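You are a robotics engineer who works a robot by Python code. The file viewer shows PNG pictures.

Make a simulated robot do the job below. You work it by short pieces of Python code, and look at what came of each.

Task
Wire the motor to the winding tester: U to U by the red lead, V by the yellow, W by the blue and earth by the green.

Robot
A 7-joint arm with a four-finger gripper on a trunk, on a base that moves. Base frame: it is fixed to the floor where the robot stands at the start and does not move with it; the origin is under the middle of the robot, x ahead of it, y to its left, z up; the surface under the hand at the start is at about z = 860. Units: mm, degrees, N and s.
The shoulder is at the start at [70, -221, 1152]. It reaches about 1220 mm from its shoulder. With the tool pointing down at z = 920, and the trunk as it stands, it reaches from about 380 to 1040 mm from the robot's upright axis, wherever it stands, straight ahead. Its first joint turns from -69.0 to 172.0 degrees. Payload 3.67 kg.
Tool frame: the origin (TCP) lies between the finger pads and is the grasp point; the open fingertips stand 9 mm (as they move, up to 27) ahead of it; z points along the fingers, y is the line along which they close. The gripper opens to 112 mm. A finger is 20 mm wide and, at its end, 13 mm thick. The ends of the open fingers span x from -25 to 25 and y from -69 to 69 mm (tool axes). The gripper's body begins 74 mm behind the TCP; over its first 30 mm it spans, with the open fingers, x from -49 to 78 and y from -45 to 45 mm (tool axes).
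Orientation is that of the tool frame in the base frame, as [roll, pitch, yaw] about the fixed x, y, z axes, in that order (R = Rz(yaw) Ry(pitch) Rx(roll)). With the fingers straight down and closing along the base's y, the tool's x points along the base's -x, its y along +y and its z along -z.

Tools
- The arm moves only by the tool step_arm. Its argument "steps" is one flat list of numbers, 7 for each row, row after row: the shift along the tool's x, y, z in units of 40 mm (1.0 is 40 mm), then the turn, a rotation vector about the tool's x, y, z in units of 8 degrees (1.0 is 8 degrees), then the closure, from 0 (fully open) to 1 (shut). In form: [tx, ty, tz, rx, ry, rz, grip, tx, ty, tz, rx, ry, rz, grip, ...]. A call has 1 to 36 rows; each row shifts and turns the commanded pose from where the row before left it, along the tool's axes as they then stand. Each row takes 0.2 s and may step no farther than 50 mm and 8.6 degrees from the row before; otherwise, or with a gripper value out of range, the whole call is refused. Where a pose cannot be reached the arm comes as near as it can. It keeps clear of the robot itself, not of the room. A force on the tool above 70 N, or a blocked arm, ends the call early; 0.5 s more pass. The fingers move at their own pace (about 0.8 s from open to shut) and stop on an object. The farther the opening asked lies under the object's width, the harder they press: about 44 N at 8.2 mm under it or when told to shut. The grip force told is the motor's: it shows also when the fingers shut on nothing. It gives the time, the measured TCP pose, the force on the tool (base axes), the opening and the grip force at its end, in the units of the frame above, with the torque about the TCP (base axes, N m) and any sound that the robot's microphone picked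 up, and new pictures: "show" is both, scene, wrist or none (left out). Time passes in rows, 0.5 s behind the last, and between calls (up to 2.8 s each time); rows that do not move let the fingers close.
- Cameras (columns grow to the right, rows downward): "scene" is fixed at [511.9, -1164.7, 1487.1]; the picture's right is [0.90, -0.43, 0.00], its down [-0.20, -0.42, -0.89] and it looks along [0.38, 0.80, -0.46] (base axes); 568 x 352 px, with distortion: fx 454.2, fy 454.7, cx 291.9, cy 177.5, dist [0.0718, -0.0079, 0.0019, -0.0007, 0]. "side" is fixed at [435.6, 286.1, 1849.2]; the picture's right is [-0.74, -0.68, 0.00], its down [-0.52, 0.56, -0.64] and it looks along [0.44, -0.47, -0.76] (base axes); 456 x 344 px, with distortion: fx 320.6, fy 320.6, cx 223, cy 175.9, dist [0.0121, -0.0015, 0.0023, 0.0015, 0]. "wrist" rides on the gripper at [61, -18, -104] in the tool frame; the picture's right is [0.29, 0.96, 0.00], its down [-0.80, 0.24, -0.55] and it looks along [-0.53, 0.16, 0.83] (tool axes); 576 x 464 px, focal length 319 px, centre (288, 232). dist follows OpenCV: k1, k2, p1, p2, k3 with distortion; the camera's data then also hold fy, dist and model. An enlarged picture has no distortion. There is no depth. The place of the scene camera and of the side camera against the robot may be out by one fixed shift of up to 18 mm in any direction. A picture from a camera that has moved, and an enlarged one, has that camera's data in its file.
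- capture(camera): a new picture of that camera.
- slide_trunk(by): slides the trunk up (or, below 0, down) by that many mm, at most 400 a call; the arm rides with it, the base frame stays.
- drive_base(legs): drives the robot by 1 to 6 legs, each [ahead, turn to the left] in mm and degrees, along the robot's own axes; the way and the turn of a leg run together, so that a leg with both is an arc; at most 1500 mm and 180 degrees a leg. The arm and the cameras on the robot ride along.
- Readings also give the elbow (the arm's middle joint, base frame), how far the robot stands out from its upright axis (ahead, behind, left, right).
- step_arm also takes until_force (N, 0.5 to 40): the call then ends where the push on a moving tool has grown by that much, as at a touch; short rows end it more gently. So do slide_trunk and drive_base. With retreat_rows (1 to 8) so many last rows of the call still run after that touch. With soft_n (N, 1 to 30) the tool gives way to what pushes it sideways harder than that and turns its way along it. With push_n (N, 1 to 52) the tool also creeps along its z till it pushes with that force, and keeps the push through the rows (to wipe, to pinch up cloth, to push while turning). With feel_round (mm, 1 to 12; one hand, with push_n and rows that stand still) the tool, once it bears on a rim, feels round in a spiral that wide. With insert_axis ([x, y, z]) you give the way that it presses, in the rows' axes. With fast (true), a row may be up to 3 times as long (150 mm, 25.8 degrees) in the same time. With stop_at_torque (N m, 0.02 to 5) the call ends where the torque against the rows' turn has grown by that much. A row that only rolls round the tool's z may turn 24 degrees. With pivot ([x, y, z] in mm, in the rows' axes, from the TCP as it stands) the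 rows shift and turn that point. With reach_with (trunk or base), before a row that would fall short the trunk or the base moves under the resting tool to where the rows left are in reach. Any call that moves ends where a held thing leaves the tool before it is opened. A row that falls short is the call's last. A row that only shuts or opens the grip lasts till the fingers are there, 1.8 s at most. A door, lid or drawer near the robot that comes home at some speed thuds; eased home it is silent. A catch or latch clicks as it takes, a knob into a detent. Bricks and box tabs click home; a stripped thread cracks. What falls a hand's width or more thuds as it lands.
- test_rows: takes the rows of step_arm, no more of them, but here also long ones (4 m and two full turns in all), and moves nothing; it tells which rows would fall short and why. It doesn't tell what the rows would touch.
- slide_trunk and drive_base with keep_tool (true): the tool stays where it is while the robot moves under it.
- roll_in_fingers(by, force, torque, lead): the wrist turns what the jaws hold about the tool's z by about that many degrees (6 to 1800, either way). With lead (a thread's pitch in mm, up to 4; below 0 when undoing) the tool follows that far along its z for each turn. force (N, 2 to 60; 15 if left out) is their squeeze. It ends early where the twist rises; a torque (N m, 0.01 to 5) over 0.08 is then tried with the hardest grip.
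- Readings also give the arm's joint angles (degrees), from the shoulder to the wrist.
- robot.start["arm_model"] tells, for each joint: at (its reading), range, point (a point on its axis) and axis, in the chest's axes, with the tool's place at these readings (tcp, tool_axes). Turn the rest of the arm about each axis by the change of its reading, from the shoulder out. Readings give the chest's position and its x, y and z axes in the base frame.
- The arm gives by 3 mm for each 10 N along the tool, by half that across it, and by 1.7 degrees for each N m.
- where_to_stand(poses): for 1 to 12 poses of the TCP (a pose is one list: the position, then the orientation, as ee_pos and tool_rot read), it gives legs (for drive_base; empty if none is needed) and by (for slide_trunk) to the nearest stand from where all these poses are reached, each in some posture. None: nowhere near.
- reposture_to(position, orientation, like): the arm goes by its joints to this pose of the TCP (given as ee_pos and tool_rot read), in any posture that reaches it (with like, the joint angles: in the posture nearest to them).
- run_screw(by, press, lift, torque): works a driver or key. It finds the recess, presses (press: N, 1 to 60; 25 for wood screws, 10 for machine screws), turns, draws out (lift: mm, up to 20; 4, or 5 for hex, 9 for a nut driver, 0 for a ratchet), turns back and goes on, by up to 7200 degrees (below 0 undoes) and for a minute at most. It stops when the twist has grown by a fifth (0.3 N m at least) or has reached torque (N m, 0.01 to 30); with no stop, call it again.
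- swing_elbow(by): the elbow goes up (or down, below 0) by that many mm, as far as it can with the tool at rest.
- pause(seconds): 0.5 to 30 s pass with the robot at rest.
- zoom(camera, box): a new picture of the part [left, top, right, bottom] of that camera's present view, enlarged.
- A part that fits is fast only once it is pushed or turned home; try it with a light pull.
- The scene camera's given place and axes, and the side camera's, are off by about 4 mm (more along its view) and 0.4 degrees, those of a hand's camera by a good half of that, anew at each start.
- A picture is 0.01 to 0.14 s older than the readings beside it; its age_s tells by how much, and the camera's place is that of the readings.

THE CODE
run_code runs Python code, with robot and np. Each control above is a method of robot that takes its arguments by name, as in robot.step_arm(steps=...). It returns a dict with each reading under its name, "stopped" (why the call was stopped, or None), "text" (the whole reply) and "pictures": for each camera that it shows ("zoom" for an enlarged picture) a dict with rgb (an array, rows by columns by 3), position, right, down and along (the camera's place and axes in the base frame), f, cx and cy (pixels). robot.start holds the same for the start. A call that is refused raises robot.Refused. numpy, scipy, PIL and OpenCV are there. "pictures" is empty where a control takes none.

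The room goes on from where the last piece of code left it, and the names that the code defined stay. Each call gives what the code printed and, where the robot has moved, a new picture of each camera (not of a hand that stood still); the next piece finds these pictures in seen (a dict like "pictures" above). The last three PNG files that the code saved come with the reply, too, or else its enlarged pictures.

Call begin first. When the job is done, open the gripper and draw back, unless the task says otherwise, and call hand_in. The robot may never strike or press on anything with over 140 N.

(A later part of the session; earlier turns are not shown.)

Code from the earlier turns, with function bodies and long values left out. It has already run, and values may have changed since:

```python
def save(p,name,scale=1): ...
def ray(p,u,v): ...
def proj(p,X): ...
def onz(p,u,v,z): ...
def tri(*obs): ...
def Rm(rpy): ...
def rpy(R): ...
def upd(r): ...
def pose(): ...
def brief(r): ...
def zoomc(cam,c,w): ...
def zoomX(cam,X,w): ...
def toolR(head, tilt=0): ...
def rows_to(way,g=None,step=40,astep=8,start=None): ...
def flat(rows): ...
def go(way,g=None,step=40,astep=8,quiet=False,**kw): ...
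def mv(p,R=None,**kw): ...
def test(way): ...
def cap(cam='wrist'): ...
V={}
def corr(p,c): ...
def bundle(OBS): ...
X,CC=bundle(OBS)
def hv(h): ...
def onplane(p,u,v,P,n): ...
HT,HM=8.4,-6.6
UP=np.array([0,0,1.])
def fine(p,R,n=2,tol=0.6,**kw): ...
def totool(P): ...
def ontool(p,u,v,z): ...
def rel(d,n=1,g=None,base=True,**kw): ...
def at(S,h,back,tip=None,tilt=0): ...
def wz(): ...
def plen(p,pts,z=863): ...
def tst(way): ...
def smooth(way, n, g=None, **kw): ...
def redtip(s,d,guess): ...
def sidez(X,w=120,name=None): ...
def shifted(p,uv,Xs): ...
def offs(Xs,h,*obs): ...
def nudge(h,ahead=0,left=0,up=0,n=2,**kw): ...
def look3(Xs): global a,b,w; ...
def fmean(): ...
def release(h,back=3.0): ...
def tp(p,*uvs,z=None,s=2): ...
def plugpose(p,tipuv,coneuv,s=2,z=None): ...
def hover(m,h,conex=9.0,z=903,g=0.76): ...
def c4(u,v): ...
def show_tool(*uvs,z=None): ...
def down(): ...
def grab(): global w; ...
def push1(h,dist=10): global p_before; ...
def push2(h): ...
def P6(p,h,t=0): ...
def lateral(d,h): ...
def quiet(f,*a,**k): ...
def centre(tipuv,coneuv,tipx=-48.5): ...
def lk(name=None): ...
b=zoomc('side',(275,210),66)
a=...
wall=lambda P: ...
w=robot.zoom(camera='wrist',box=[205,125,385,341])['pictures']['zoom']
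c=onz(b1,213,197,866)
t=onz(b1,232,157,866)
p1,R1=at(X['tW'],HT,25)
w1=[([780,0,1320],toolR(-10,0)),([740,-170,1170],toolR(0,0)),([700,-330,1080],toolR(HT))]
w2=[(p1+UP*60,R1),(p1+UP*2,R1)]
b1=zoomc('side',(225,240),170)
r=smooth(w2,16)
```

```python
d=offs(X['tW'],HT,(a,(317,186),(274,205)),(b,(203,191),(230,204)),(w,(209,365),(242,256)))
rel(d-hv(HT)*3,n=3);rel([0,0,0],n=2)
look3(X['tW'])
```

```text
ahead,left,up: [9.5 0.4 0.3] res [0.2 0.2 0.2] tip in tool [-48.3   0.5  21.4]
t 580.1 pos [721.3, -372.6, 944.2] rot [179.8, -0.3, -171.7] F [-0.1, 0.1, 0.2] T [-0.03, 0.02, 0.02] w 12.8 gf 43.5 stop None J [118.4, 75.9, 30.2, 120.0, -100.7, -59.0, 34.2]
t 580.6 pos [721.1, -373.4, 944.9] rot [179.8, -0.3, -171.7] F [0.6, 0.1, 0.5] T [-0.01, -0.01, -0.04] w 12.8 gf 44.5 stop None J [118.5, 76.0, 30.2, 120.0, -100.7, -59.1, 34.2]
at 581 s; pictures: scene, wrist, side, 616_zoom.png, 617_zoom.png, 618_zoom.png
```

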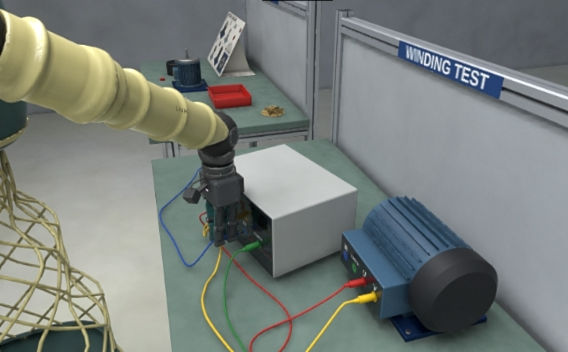

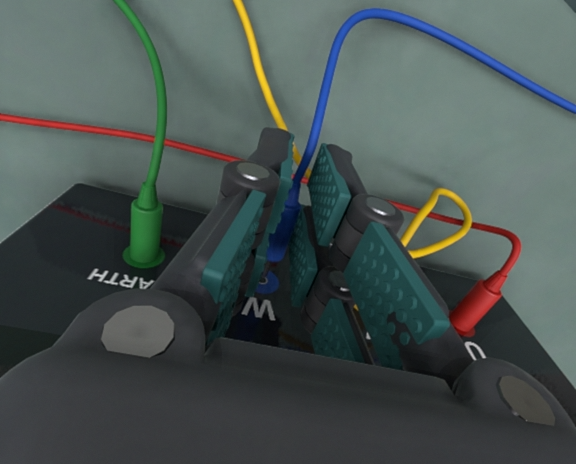

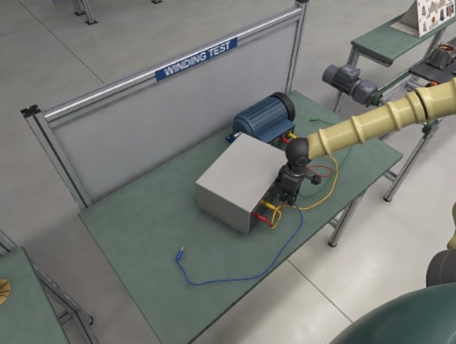

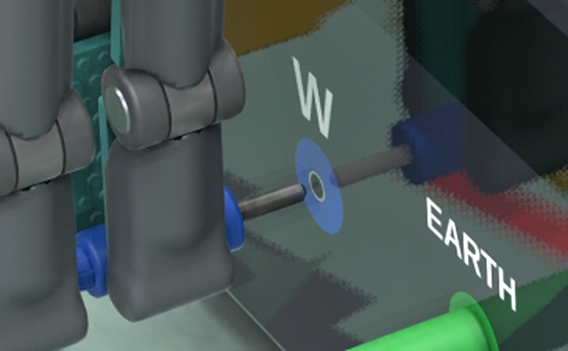

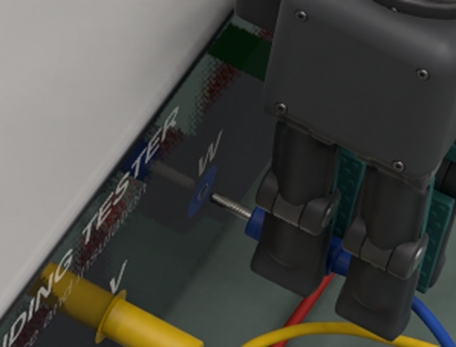

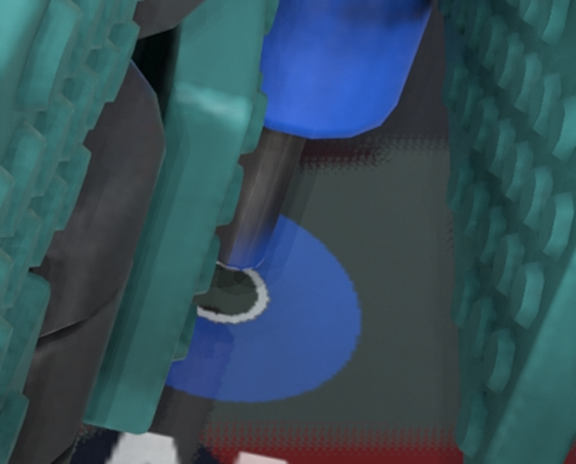

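```python
d=offs(X['tW'],HT,(a,(317,186),(303,191)),(b,(203,191),(212,197)),(w,(223,292),(242,256)))
quiet(lateral,d,HT)
push1(HT,10)
look3(X['tW'])
```

```text
ahead,left,up: [ 3.2 -0.3  0.2] res [0.3 0.3 0.1] tip in tool [-48.1   0.6  22.8]

t 583.4 pos [729.8, -371.2, 944.3] rot [179.8, -0.4, -171.6] F [-4.2, 0.3, -0.3] T [0.01, 0.08, 0.04] w 12.8 gf 43.3 stop None J [118.0, 74.5, 30.4, 118.9, -99.5, -58.4, 33.9]
advance 7.938779626652247 False
at 583 s; pictures: scene, wrist, side, 623_zoom.png, 624_zoom.png, 625_zoom.png
```

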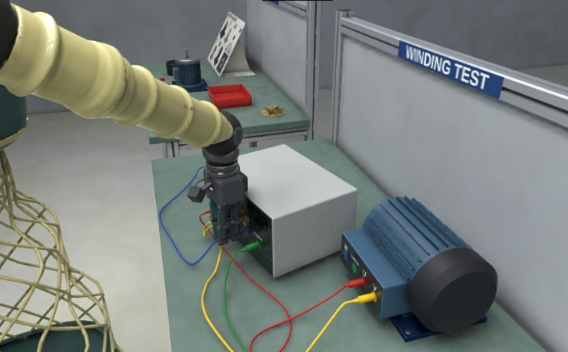

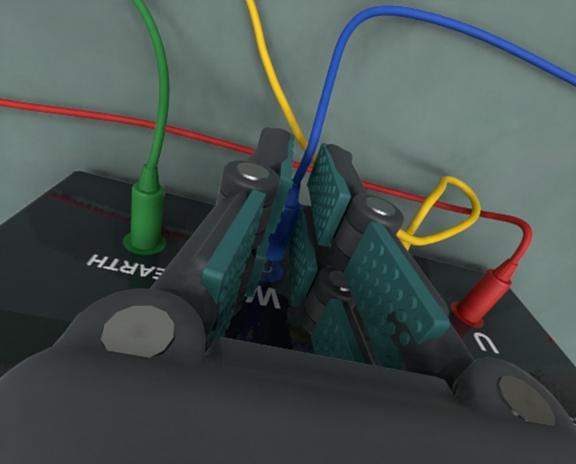

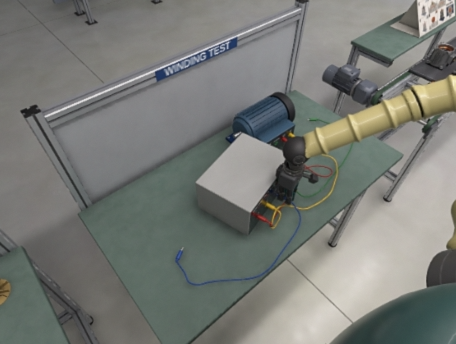

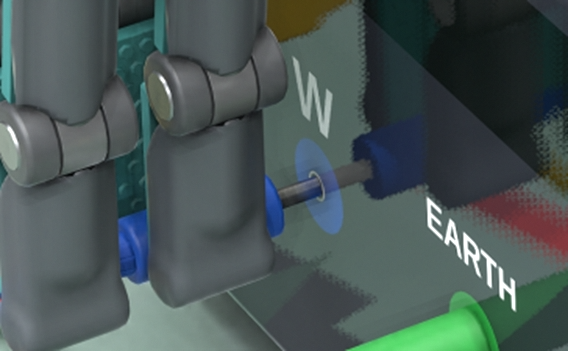

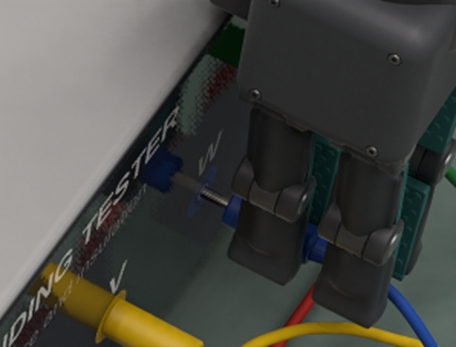

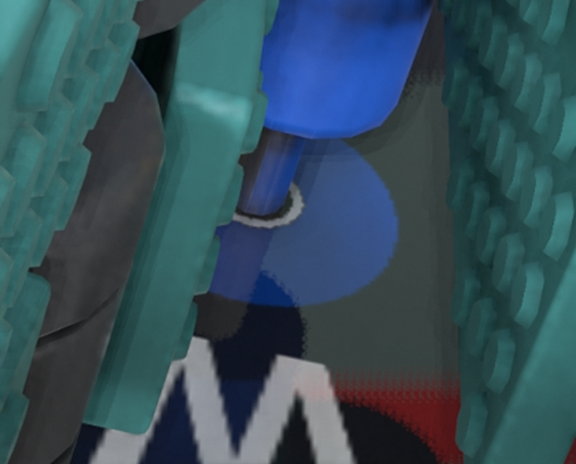

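```python
ok=quiet(push2,HT)
if ok:
    quiet(release,HT)
    a=zoomX('scene',X['tW'],60);save(a,'b.png')
    c=onz(seen['side'],180,254,866);print(c)
    w1=[([710,-372,1090],None),([780,-60,1100],toolR(-30)),([c[0]-12,c[1]+15,945],toolR(-55))]
    print(tst(w1));r=go(w1,g=0.5);rel([0,0,0],n=3)
    V['a']=cap();save(V['a'],'a.png',2)
```

```text
advance 12.9 F 8.2 False
advance 15.7 F 9.3 : snap
advance 18.6 F 13.0 False
axial -13.2 [ 740.4 -370.   944.9]
axial -9.2 [ 740.3 -369.9  944.7]
axial -2.3 [ 740.3 -369.9  944.6]
axial -2.8 [ 740.3 -369.9  944.6]
axial 1.6 [ 740.2 -370.   944.5]
[872.1  23.4 866. ]
every row is in reach
t 599.5 pos [863.4, 39.7, 941.7] rot [-180.0, -0.1, 125.1] F [-0.7, -0.7, 0.4] T [-0.01, 0.01, -0.03] w 55.6 gf 0.1 stop None J [101.4, 24.7, 48.4, 106.2, -89.3, -51.9, 131.4]
t 600.2 pos [863.3, 39.6, 941.6] rot [-180.0, -0.1, 125.1] F [0.0, 0.1, -0.1] T [0.01, 0.01, 0.01] w 55.6 gf 0.0 stop None J [101.4, 24.6, 48.4, 106.2, -89.3, -51.9, 131.4]
at 600 s; pictures: scene, wrist, side, b.png, a.png
```

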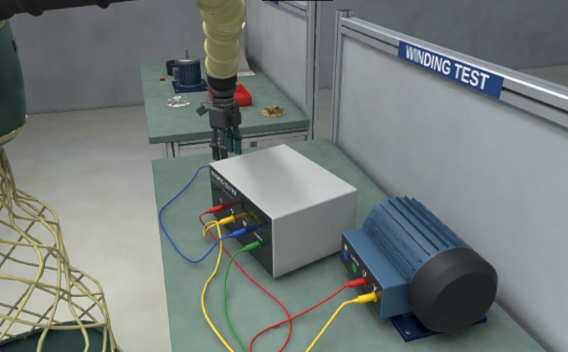

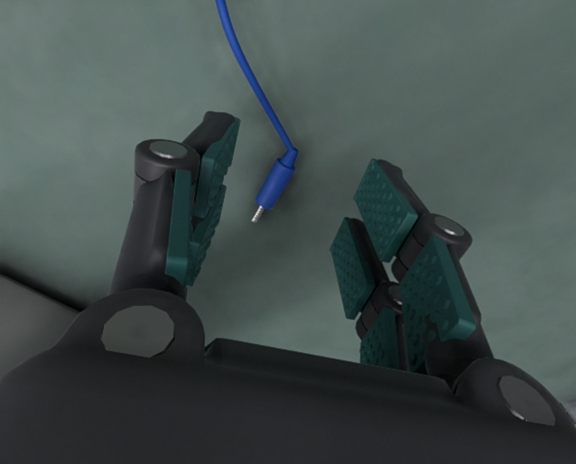

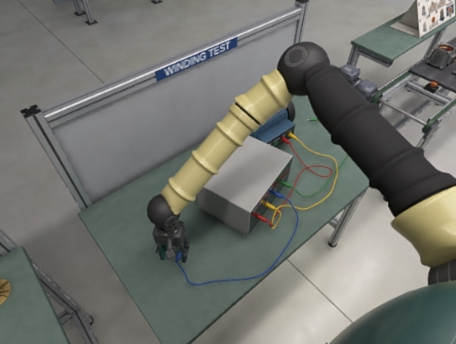

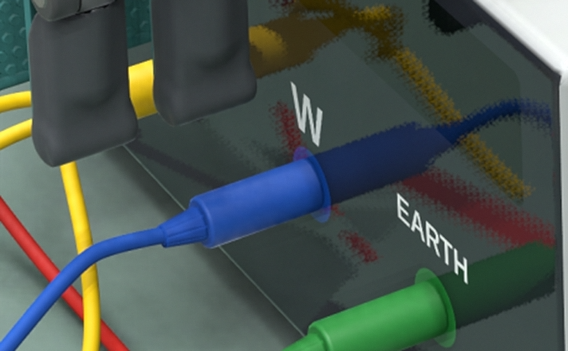

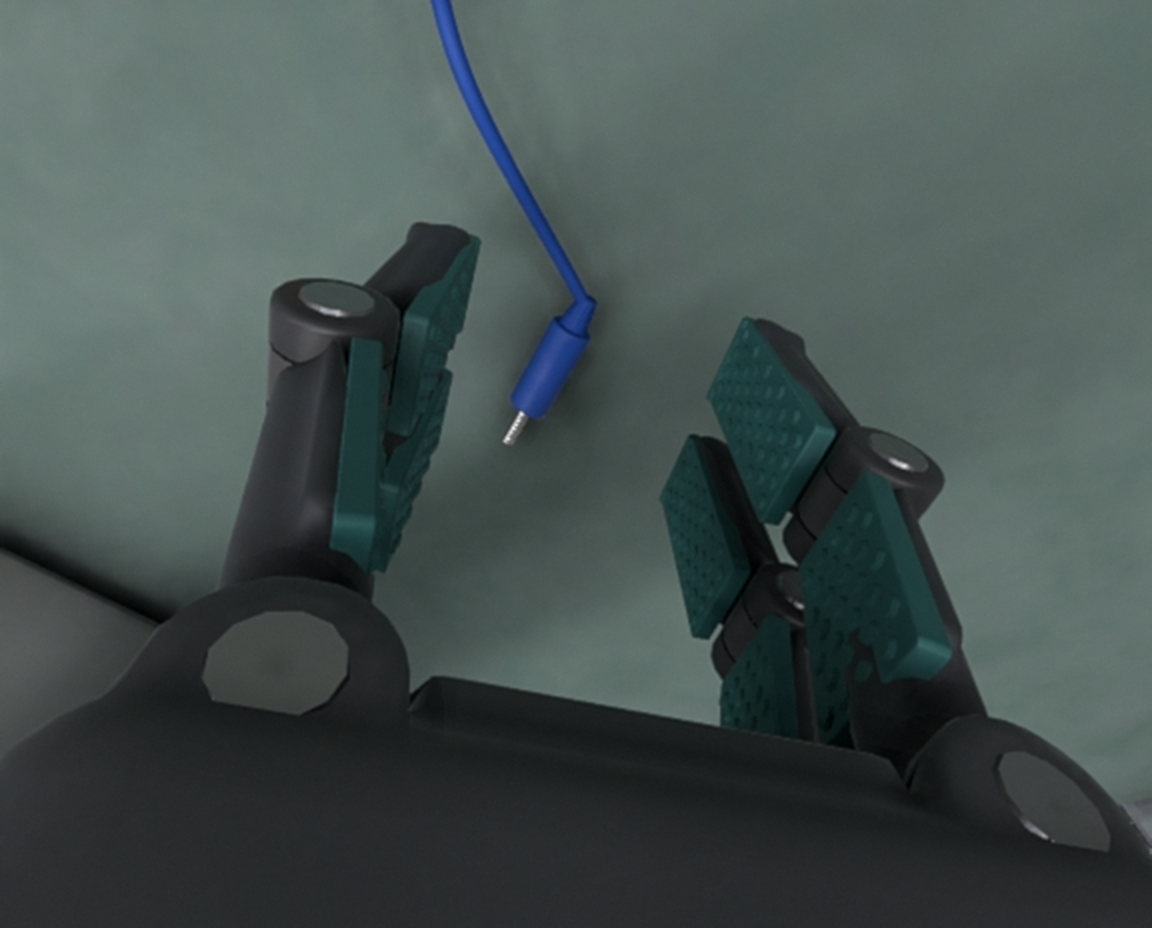

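```python
m,h=plugpose(V['a'],(507,443),(589,299))
print(tst([([m[0],m[1],900],toolR(h))]))
quiet(hover,m+hv(h+90)*-9,h,conex=8.5,g=0.63)
```

```text
mid [874.2  17.3 868. ] len 55.0 head -66.8
every row is in reach
at 602 s; pictures: scene, wrist, side, a.png
```

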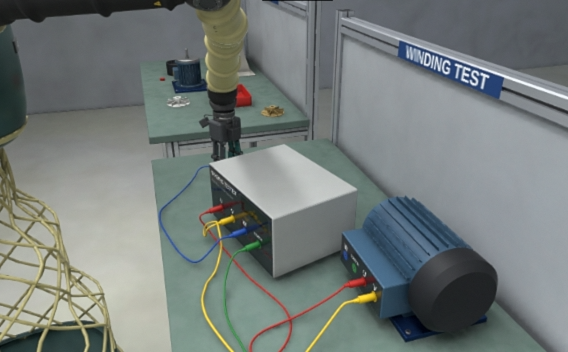

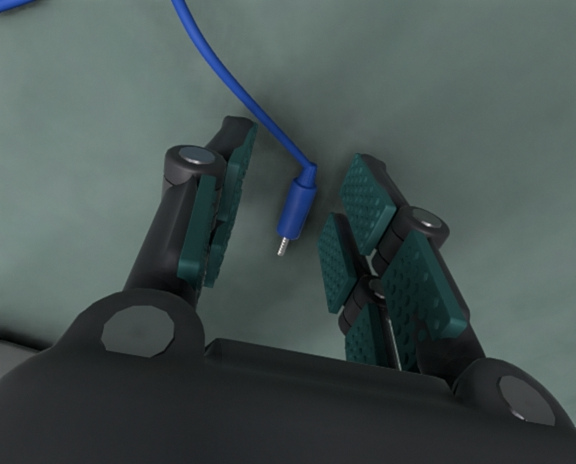

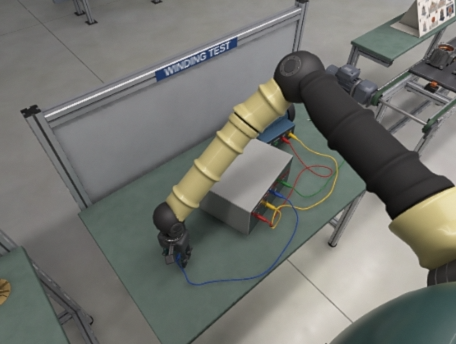

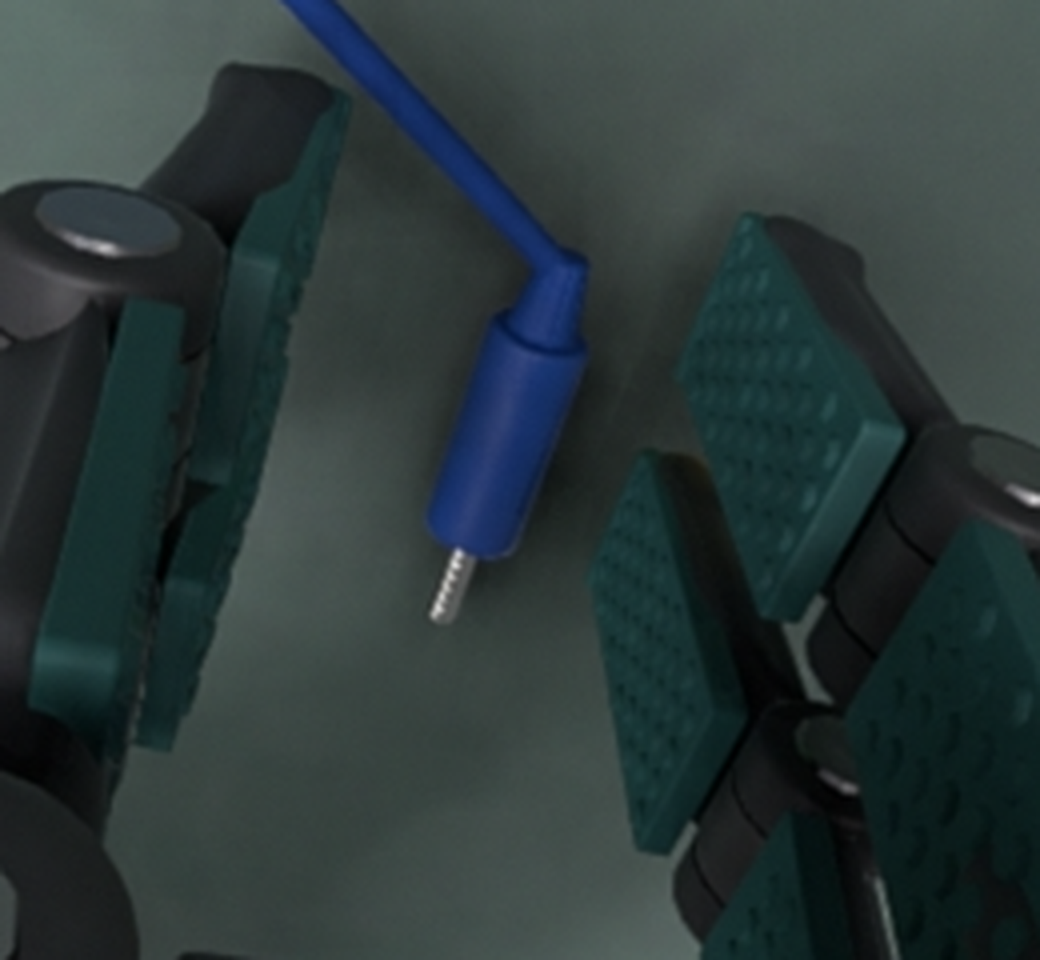

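```python
show_tool((443,616),(567,262));show_tool((390,95),(310,10),z=863)
t,c=[totool(P) for P in tp(V['a'],c4(443,616),c4(567,262))]
quiet(down)
rel([0,(t[1]+c[1])/2,0],base=False,n=4)
rel([0,0,0.7],g=0.76);rel([0,0,0],n=2)
V['a']=cap();save(V['a']['rgb'][100:340,170:430],'a.png',4)
```

```text
[-44.6   6.7  35.6]
[ 9.4  6.3 35.4]
[ 20.6 -18.1  40.3]
[ 26.9 -28.6  40.2]
t 604.7 pos [860.7, 28.1, 886.7] rot [179.9, 0.2, 113.1] F [-1.1, -0.3, 0.2] T [0.04, 0.03, -0.06] w 41.7 gf 0.1 stop stopped in row 7: the force on the tool changed by as much as was asked; the commanded pose now lies on the row's line, as far along as the tool got J [97.4, 24.0, 46.4, 103.8, -93.4, -49.2, 144.6]
t 607.0 pos [866.1, 32.7, 890.1] rot [179.8, 0.2, 113.1] F [-0.1, 0.0, -0.1] T [0.0, -0.03, 0.0] w 41.7 gf 0.2 stop None J [97.5, 23.5, 46.6, 103.1, -92.7, -49.2, 144.1]
t 607.6 pos [866.0, 32.1, 890.5] rot [179.8, 0.2, 113.1] F [0.1, 0.6, 0.0] T [-0.01, 0.03, 0.03] w 26.4 gf 0.0 stop None J [97.6, 23.5, 46.6, 103.2, -92.5, -49.3, 144.1]
t 608.1 pos [866.0, 32.1, 890.4] rot [179.8, 0.2, 113.1] F [0.1, 0.7, -0.3] T [-0.01, 0.04, 0.01] w 26.4 gf 0.0 stop None J [97.6, 23.5, 46.6, 103.2, -92.5, -49.3, 144.1]
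at 608 s; pictures: scene, wrist, side, a.png
```

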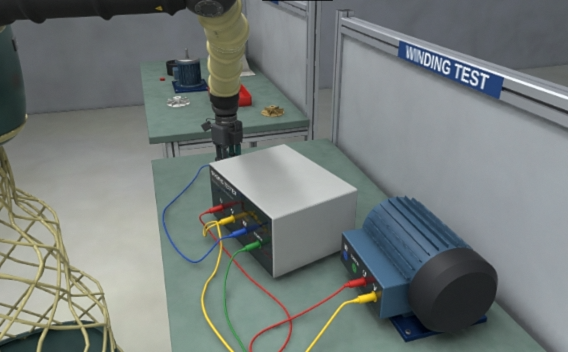

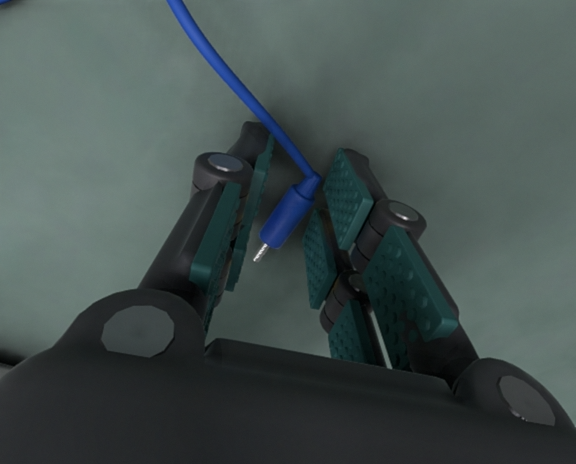

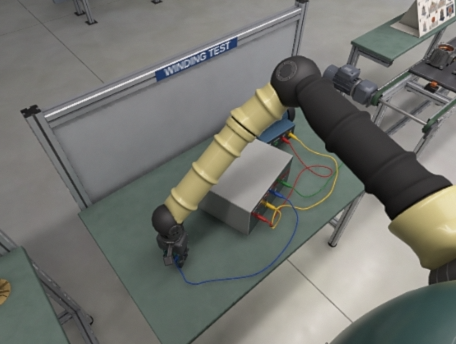

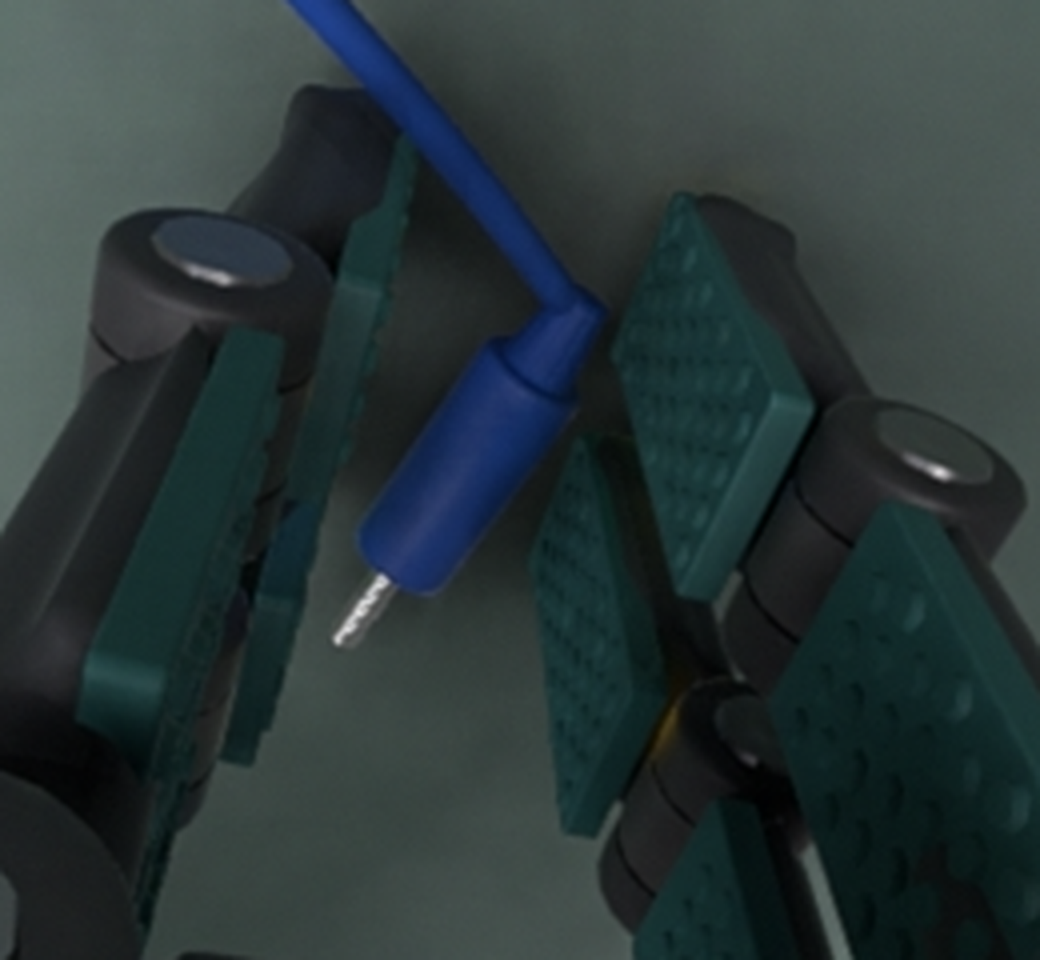

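```python
show_tool((343,640),(590,302),(400,562),(530,375))
m,h=plugpose(V['a'],c4(343,640),c4(590,302))
```

```text
[-40.6  -4.8  22.5]
[11.7  9.5 22.4]
[-26.9  -1.1  22.5]
[ 1.6  6.1 22.4]
mid [873.9  19.7 868. ] len 54.2 head -82.3
at 608 s; pictures: none, as the robot has not moved
```

```python
rel([0,0,-1.0]);rel([0,0,0],g=1.0);rel([0,0,3],n=1)
p=pose()[0]
smooth([([p[0]+15,p[1]-5,p[2]],toolR(-35)),([p[0]+70,p[1]-12,p[2]],toolR(-10))],16)
rel([0,0,889.2-pose()[0][2]],n=2)
rel([0,0,0],g=0.76);rel([0,0,0],n=2)
V['a']=cap();save(V['a']['rgb'][100:340,170:430],'a.png',4)
```

```text
t 608.6 pos [865.5, 33.6, 889.5] rot [179.8, 0.2, 113.1] F [-0.3, 0.0, 0.5] T [-0.01, 0.02, 0.0] w 26.4 gf 0.1 stop None J [97.5, 23.4, 46.6, 103.2, -92.6, -49.2, 144.2]
t 609.7 pos [865.8, 33.3, 889.3] rot [179.8, 0.2, 113.1] F [0.1, 0.1, 0.3] T [0.01, 0.05, 0.02] w 12.8 gf 44.2 stop None J [97.5, 23.4, 46.5, 103.1, -92.6, -49.2, 144.2]
t 610.2 pos [864.7, 33.2, 891.0] rot [179.8, 0.2, 113.1] F [-0.2, 0.0, -0.7] T [0.02, -0.01, -0.01] w 12.8 gf 44.6 stop None J [97.7, 23.5, 46.5, 103.4, -92.6, -49.2, 144.3]
t 614.0 pos [937.4, 21.9, 892.2] rot [-179.7, 0.0, 170.1] F [-0.1, -0.9, -0.5] T [0.01, 0.03, 0.0] w 12.8 gf 43.3 stop None J [95.9, 22.6, 48.5, 93.0, -85.5, -50.9, 75.8]
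t 614.7 pos [934.8, 20.4, 889.3] rot [-179.7, 0.0, 170.1] F [-0.4, -0.1, 0.6] T [0.01, -0.01, -0.02] w 12.8 gf 44.0 stop None J [95.8, 22.6, 48.3, 93.0, -85.6, -50.7, 75.9]
t 615.2 pos [935.0, 20.1, 889.1] rot [-179.7, -0.1, 170.1] F [0.6, 0.3, -0.4] T [0.04, 0.02, -0.01] w 26.5 gf 0.1 stop None J [95.7, 22.6, 48.3, 93.0, -85.6, -50.6, 75.8]
t 615.7 pos [935.0, 20.1, 889.1] rot [-179.7, 0.0, 170.1] F [0.6, 0.6, 0.1] T [0.01, -0.01, -0.01] w 26.5 gf 0.1 stop None J [95.7, 22.6, 48.3, 93.0, -85.6, -50.6, 75.8]
at 616 s; pictures: scene, wrist, side, a.png
```

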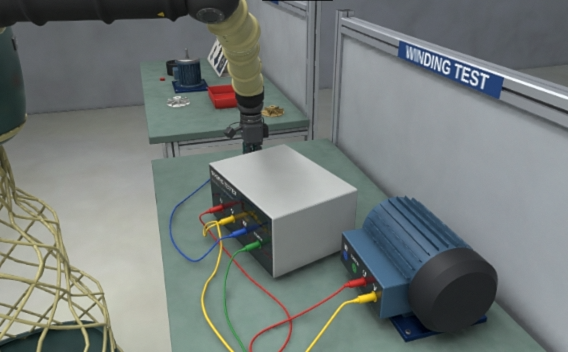

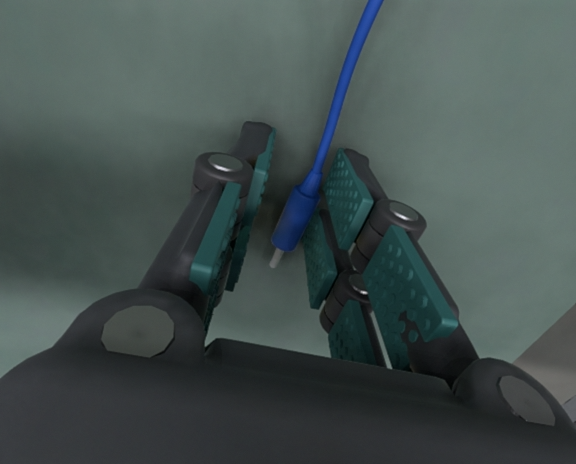

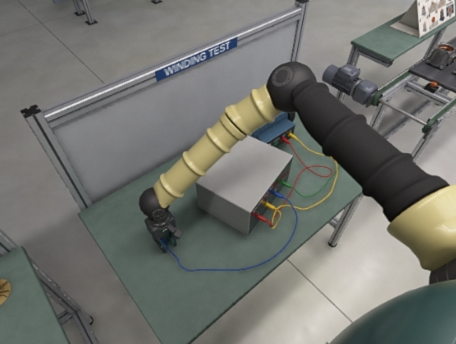

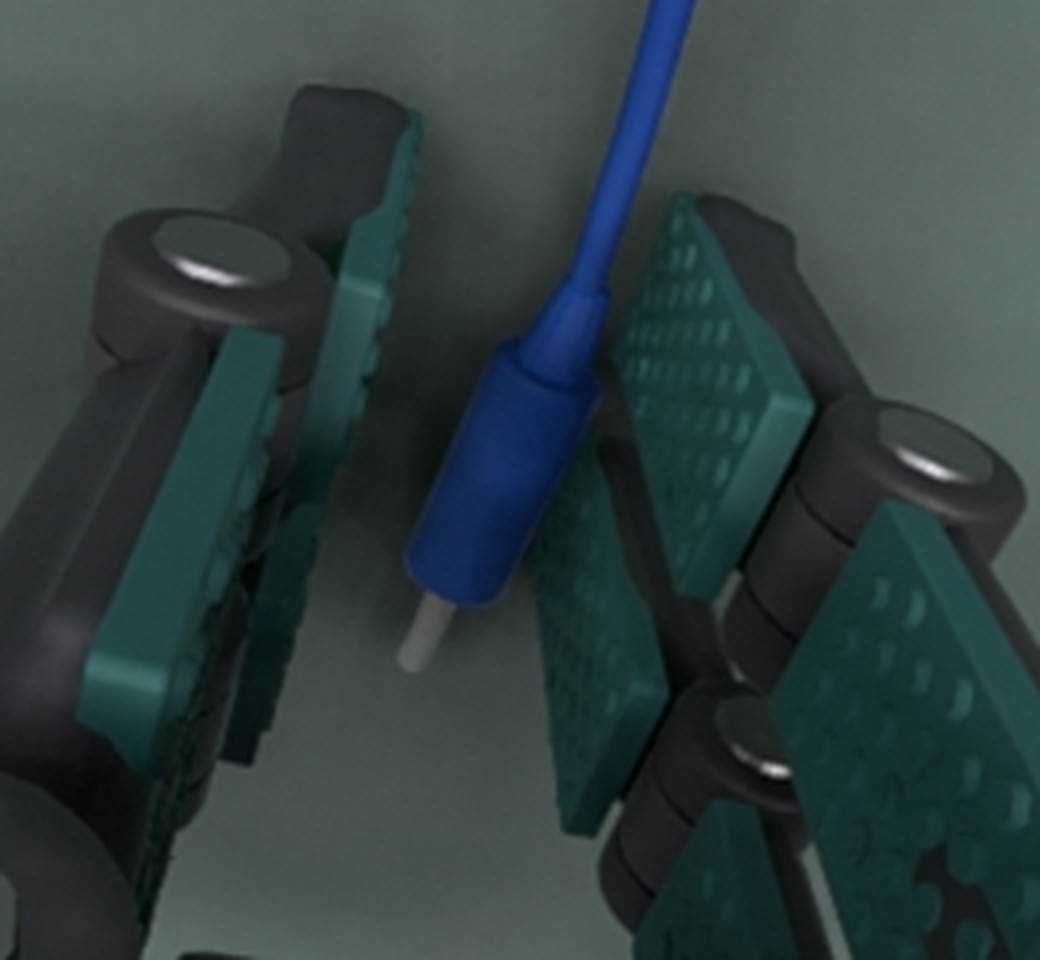

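```python
centre((411,660),(590,285),tipx=-49.5);rel([0,0,888.8-pose()[0][2]]);r=grab()
w1=[([880,-10,1150],toolR(-5)),([760,-200,1380],toolR(-5,10))]
w2=[([720,-480,1330],toolR(-10,10)),([700,-700,1150],toolR(-20,0))]
print(tst(w1+w2));smooth(w1,28);a=zoomc('scene',(230,220),200)
```

```text
tip [-41.5   4.8  21.1] cone [12.9  9.5 21.1] skew -4.909683250027003
t 616.4 pos [930.9, 28.9, 888.8] rot [-179.7, 0.0, 170.1] F [0.0, -0.1, 0.6] T [-0.01, 0.0, -0.02] w 26.5 gf 0.0 stop None J [95.8, 22.4, 48.8, 93.9, -86.3, -51.1, 77.2]
t 616.7 pos [929.5, 29.0, 888.6] rot [-179.7, 0.0, 170.1] F [0.7, 0.7, 0.7] T [0.02, -0.05, 0.03] w 26.5 gf 0.1 stop None J [95.8, 22.4, 48.8, 93.9, -86.3, -51.0, 77.3]
t 617.3 pos [929.7, 28.9, 888.4] rot [-179.7, 0.0, 170.1] F [0.4, 0.4, 0.7] T [-0.01, 0.0, -0.02] w 12.7 gf 43.8 stop None J [95.8, 22.4, 48.8, 93.9, -86.3, -51.0, 77.2]
t 618.5 pos [928.6, 28.8, 925.4] rot [-179.7, 0.0, 170.1] F [1.1, -0.9, -0.7] T [0.01, 0.01, 0.0] w 12.7 gf 43.6 stop None J [98.6, 23.4, 49.6, 96.1, -84.8, -52.9, 77.0]
every row is in reach
t 624.5 pos [761.4, -201.3, 1377.6] rot [179.9, 9.6, 175.2] F [0.5, 0.4, 0.1] T [0.05, -0.01, 0.01] w 12.7 gf 43.5 stop None J [144.7, 63.3, 54.5, 127.1, -71.7, -84.4, 60.5]
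at 625 s; pictures: scene, wrist, side, 677_zoom.png, 680_zoom.png
```

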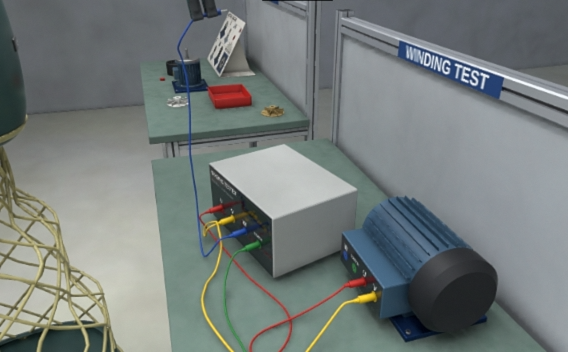

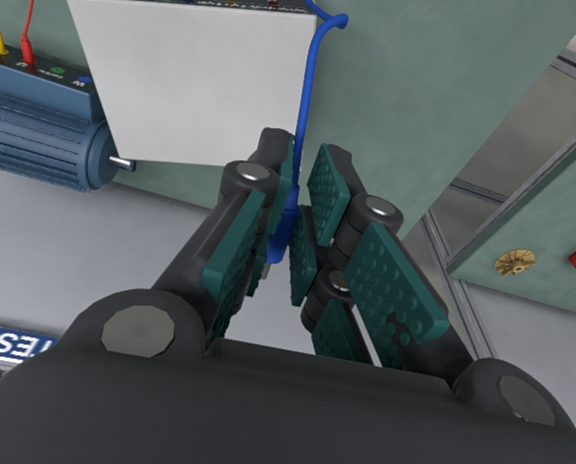

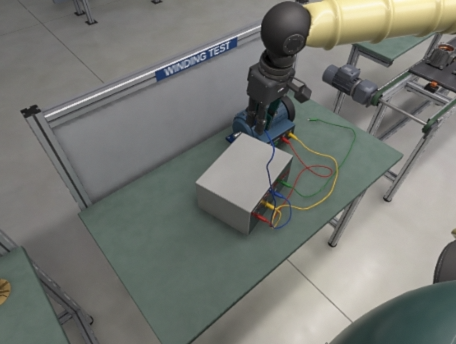

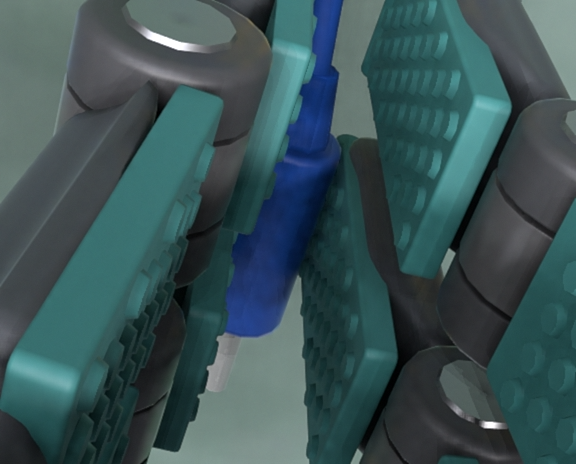

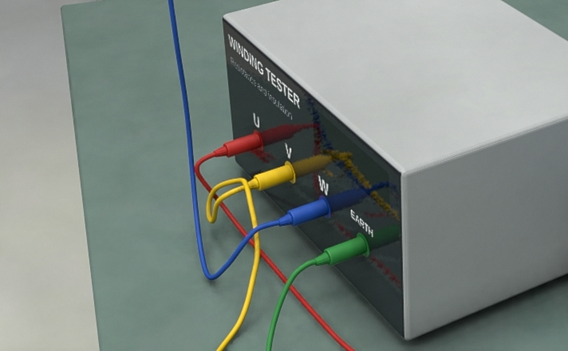

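```python
TIP=np.array([-49.5,0,22.0])
p1,R1=at(X['mW'],HM,18)
w3=[([760,-630,1080],toolR(-10)),(p1+[0,-12,120],R1)]
w4=[(p1+[0,-4,30],R1),(p1,R1)]
print(tst(w2+w3+w4));smooth(w2,26);r=smooth(w3,18);rel([0,0,0],n=3)
r=go(w4,step=8,until_force=6);print(r['elbow'])
rel([0,0,0],n=2)
quiet(fine,*at(X['mW'],HM,10),n=1)
rel([0,0,0],n=2)
look3(X['mW'])
```

```text
every row is in reach
t 630.9 pos [699.8, -698.4, 1149.8] rot [179.8, 0.3, 159.7] F [-0.3, 0.5, -0.8] T [-0.02, 0.03, 0.03] w 12.7 gf 44.0 stop None J [143.1, 102.2, 46.6, 100.5, -99.5, -100.2, 20.6]
t 635.6 pos [862.1, -536.4, 1064.2] rot [179.7, 0.0, 173.7] F [0.1, -0.1, 0.3] T [-0.01, 0.02, -0.02] w 12.7 gf 43.7 stop None J [127.0, 70.7, 30.9, 94.4, -79.4, -66.0, 20.9]
t 637.4 pos [862.4, -542.2, 1061.8] rot [179.6, 0.0, 173.7] F [-0.2, 1.0, -0.1] T [0.04, 0.0, 0.03] w 12.7 gf 43.9 stop None J [126.6, 70.9, 30.9, 93.5, -79.0, -65.7, 19.8]
t 642.6 pos [861.7, -529.4, 942.9] rot [-179.7, 0.3, 173.6] F [0.2, 0.0, 0.6] T [0.01, 0.01, 0.01] w 12.7 gf 43.9 stop None J [113.2, 66.0, 30.7, 90.5, -79.4, -52.5, 21.7]
[480.7, -592.4, 1449.6]
t 643.1 pos [861.7, -529.3, 943.2] rot [-179.7, 0.3, 173.6] F [-0.7, -0.3, -0.4] T [0.03, 0.0, -0.01] w 12.7 gf 44.1 stop None J [113.2, 66.0, 30.7, 90.6, -79.4, -52.5, 21.7]

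t 644.8 pos [870.3, -530.1, 941.9] rot [179.6, -0.1, 173.6] F [0.5, -1.1, -0.5] T [-0.01, -0.02, -0.01] w 12.7 gf 43.4 stop None J [112.1, 65.0, 31.5, 88.7, -77.0, -52.5, 19.9]
at 645 s; pictures: scene, wrist, side, 691_zoom.png, 692_zoom.png, 693_zoom.png
```

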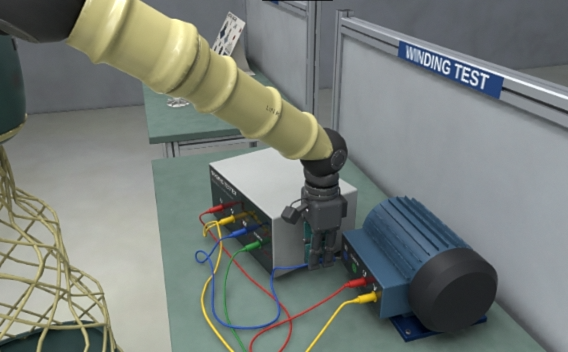

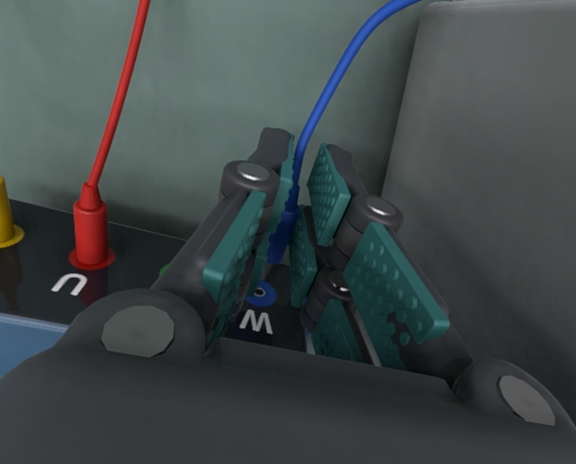

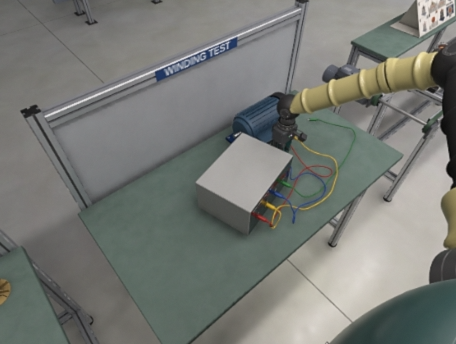

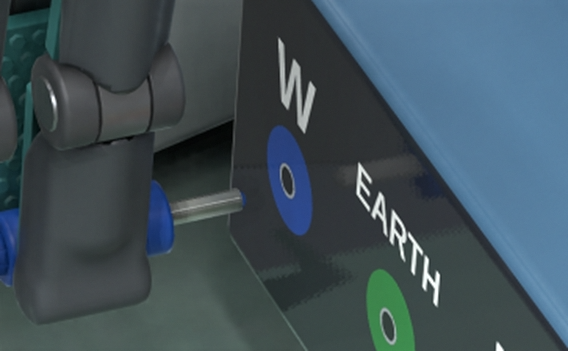

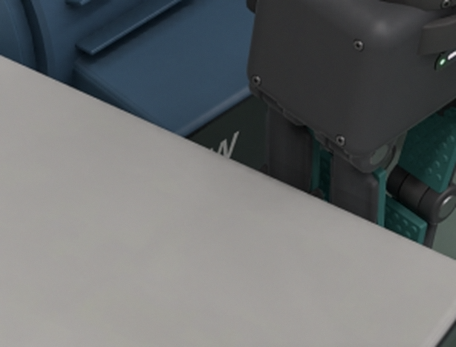

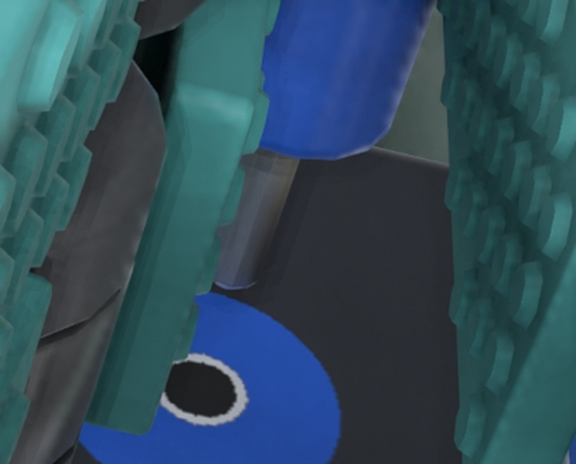

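```python
d=offs(X['mW'],HM,(a,(288,181),(243,199)),(w,(201,389),(236,274)))
rel(d-hv(HM)*3,n=3);rel([0,0,0],n=2)
def look2(Xs):
    global a,w
    a=zoomX('scene',Xs,48);w=robot.zoom(camera='wrist',box=[235,245,305,301])['pictures']['zoom']
look2(X['mW'])
```

```text
ahead,left,up: [ 8.5 -0.   1.9] res [0.1 0.1] tip in tool [-50.9  -0.3  22.8]
t 645.7 pos [876.6, -529.7, 944.3] rot [179.6, -0.1, 173.6] F [-0.4, 0.2, 0.5] T [-0.01, 0.0, -0.03] w 12.7 gf 43.7 stop None J [111.8, 64.4, 31.8, 87.9, -76.2, -52.7, 19.3]
t 646.2 pos [876.4, -529.9, 944.1] rot [179.6, -0.1, 173.6] F [0.1, -0.5, -0.7] T [0.02, 0.05, 0.0] w 12.7 gf 43.6 stop None J [111.8, 64.4, 31.7, 87.9, -76.3, -52.6, 19.4]
at 646 s; pictures: scene, wrist, side, 697_zoom.png, 698_zoom.png
```

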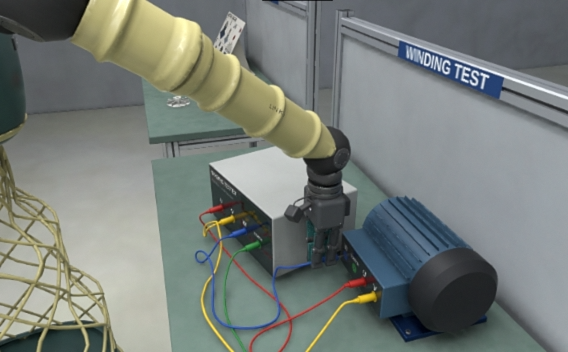

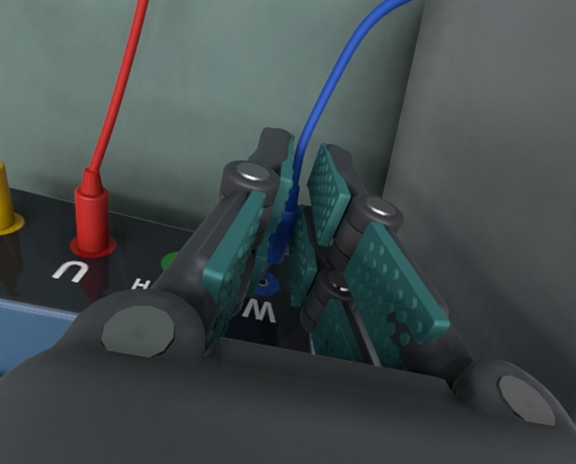

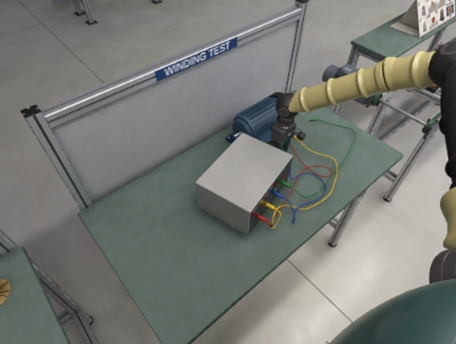

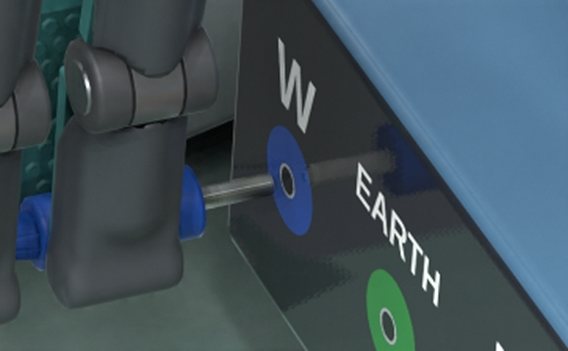

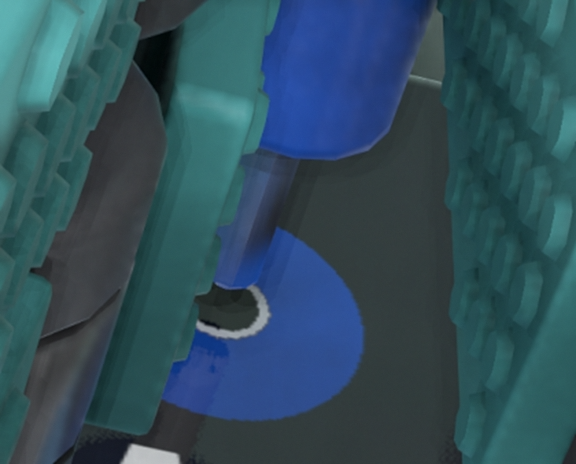

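```python
d=offs(X['mW'],HM,(a,(288,181),(274,184)),(w,(224,306),(236,274)))
quiet(lateral,d,HM)
push1(HM,10)
look2(X['mW'])
```

```text
ahead,left,up: [ 2.7 -0.1  0.1] res [0.1 0.1] tip in tool [-50.6  -1.1  23.3]

t 648.0 pos [884.0, -531.3, 944.9] rot [179.6, -0.4, 173.7] F [-1.9, 2.1, -3.1] T [0.06, 0.19, 0.07] w 12.7 gf 43.8 stop None J [111.4, 63.8, 32.4, 86.7, -75.2, -53.3, 18.4]
advance 7.710545029253046 False
at 648 s; pictures: scene, wrist, side, 701_zoom.png, 702_zoom.png
```

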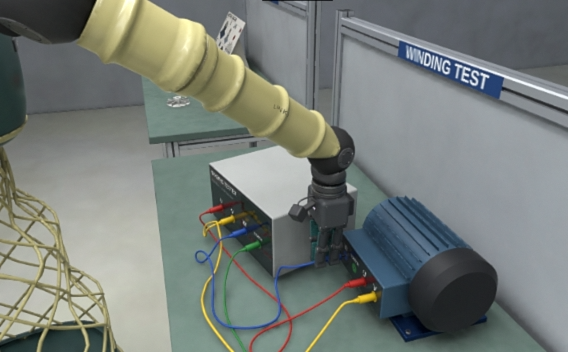

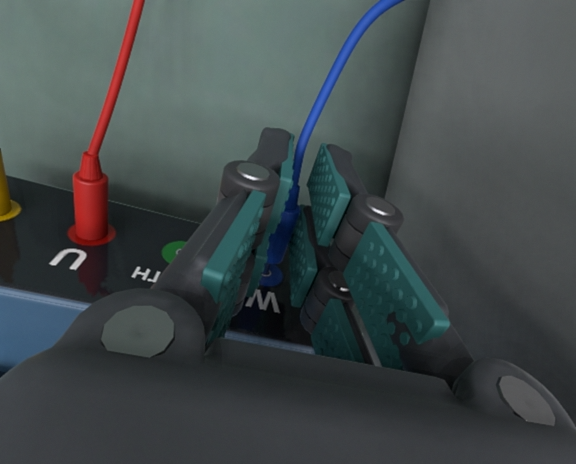

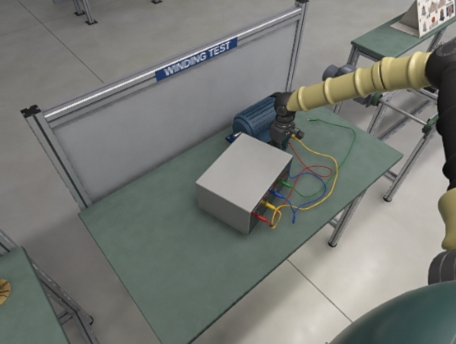

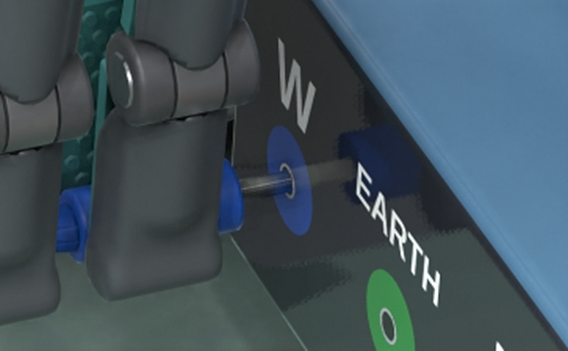

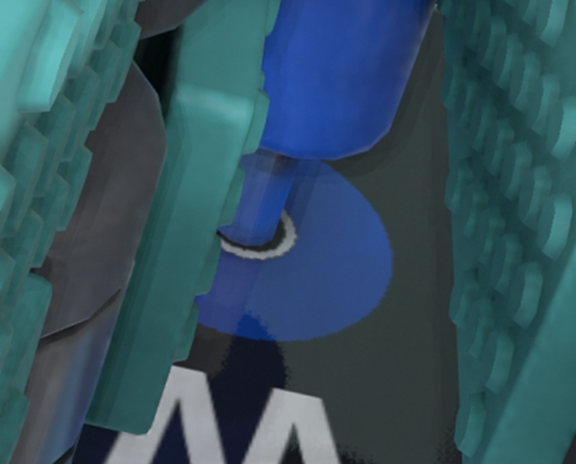

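```python
ok=quiet(push2,HM)
if ok:
    quiet(release,HM)
    a=zoomX('scene',X['mW'],60);save(a,'b.png')
    c=onz(seen['side'],314,120,866);print(c)
    w1=[([865,-545,1090],None),([800,-820,1080],toolR(10)),([810,-850,1010],toolR(20))]
    print(tst(w1));r=go(w1,g=0.7);go([(None,None)],g=0.1);rel([0,0,0],n=3);print(r['elbow'])
    V['a']=cap();save(V['a'],'a.png',2)
```

```text
advance 13.9 F 4.3 False
advance 16.1 F 7.9 False
advance 20.8 F 7.8 : snap
t 653.5 pos [897.1, -532.0, 943.9] rot [179.6, -0.5, 173.6] F [-5.0, 0.7, 0.0] T [0.02, 0.06, 0.02] w 12.7 gf 43.8 stop stopped in row 3: the force on the tool changed by as much as was asked; the commanded pose now lies on the row's line, as far along as the tool got J [110.5, 62.4, 32.7, 84.8, -73.4, -53.2, 17.2]
advance 20.8 F 5.0 False
advance 20.7 F 6.9 False
axial -8.6 [ 897.  -532.   943.7]
axial -5.2 [ 897.  -531.9  943.6]
axial -2.4 [ 896.9 -531.8  943.5]
axial 0.5 [ 896.9 -531.7  943.4]
axial 0.6 [ 896.9 -531.7  943.4]
axial 4.2 [ 895.  -532.7  943.5]
[ 915.5 -864.6  866. ]
every row is in reach
t 667.0 pos [807.6, -854.0, 1004.2] rot [179.3, -0.5, -159.9] F [-0.1, 0.2, 0.0] T [-0.06, 0.01, 0.0] w 33.4 gf 0.1 stop None J [120.3, 75.4, 31.1, 64.8, -71.8, -67.2, -38.7]
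t 668.5 pos [810.4, -851.5, 1009.5] rot [179.3, -0.4, -159.6] F [-0.1, -0.2, -0.4] T [-0.02, -0.03, -0.01] w 101.2 gf 0.1 stop None J [120.8, 75.4, 31.1, 65.1, -71.9, -67.5, -38.6]
t 669.1 pos [810.6, -851.4, 1009.5] rot [179.3, -0.3, -159.7] F [-0.1, -0.2, 0.3] T [0.0, 0.0, 0.01] w 101.2 gf 0.1 stop None J [120.8, 75.4, 31.1, 65.1, -71.9, -67.5, -38.6]
[399.2, -622.9, 1437.0]
at 669 s; pictures: scene, wrist, side, b.png, a.png
```

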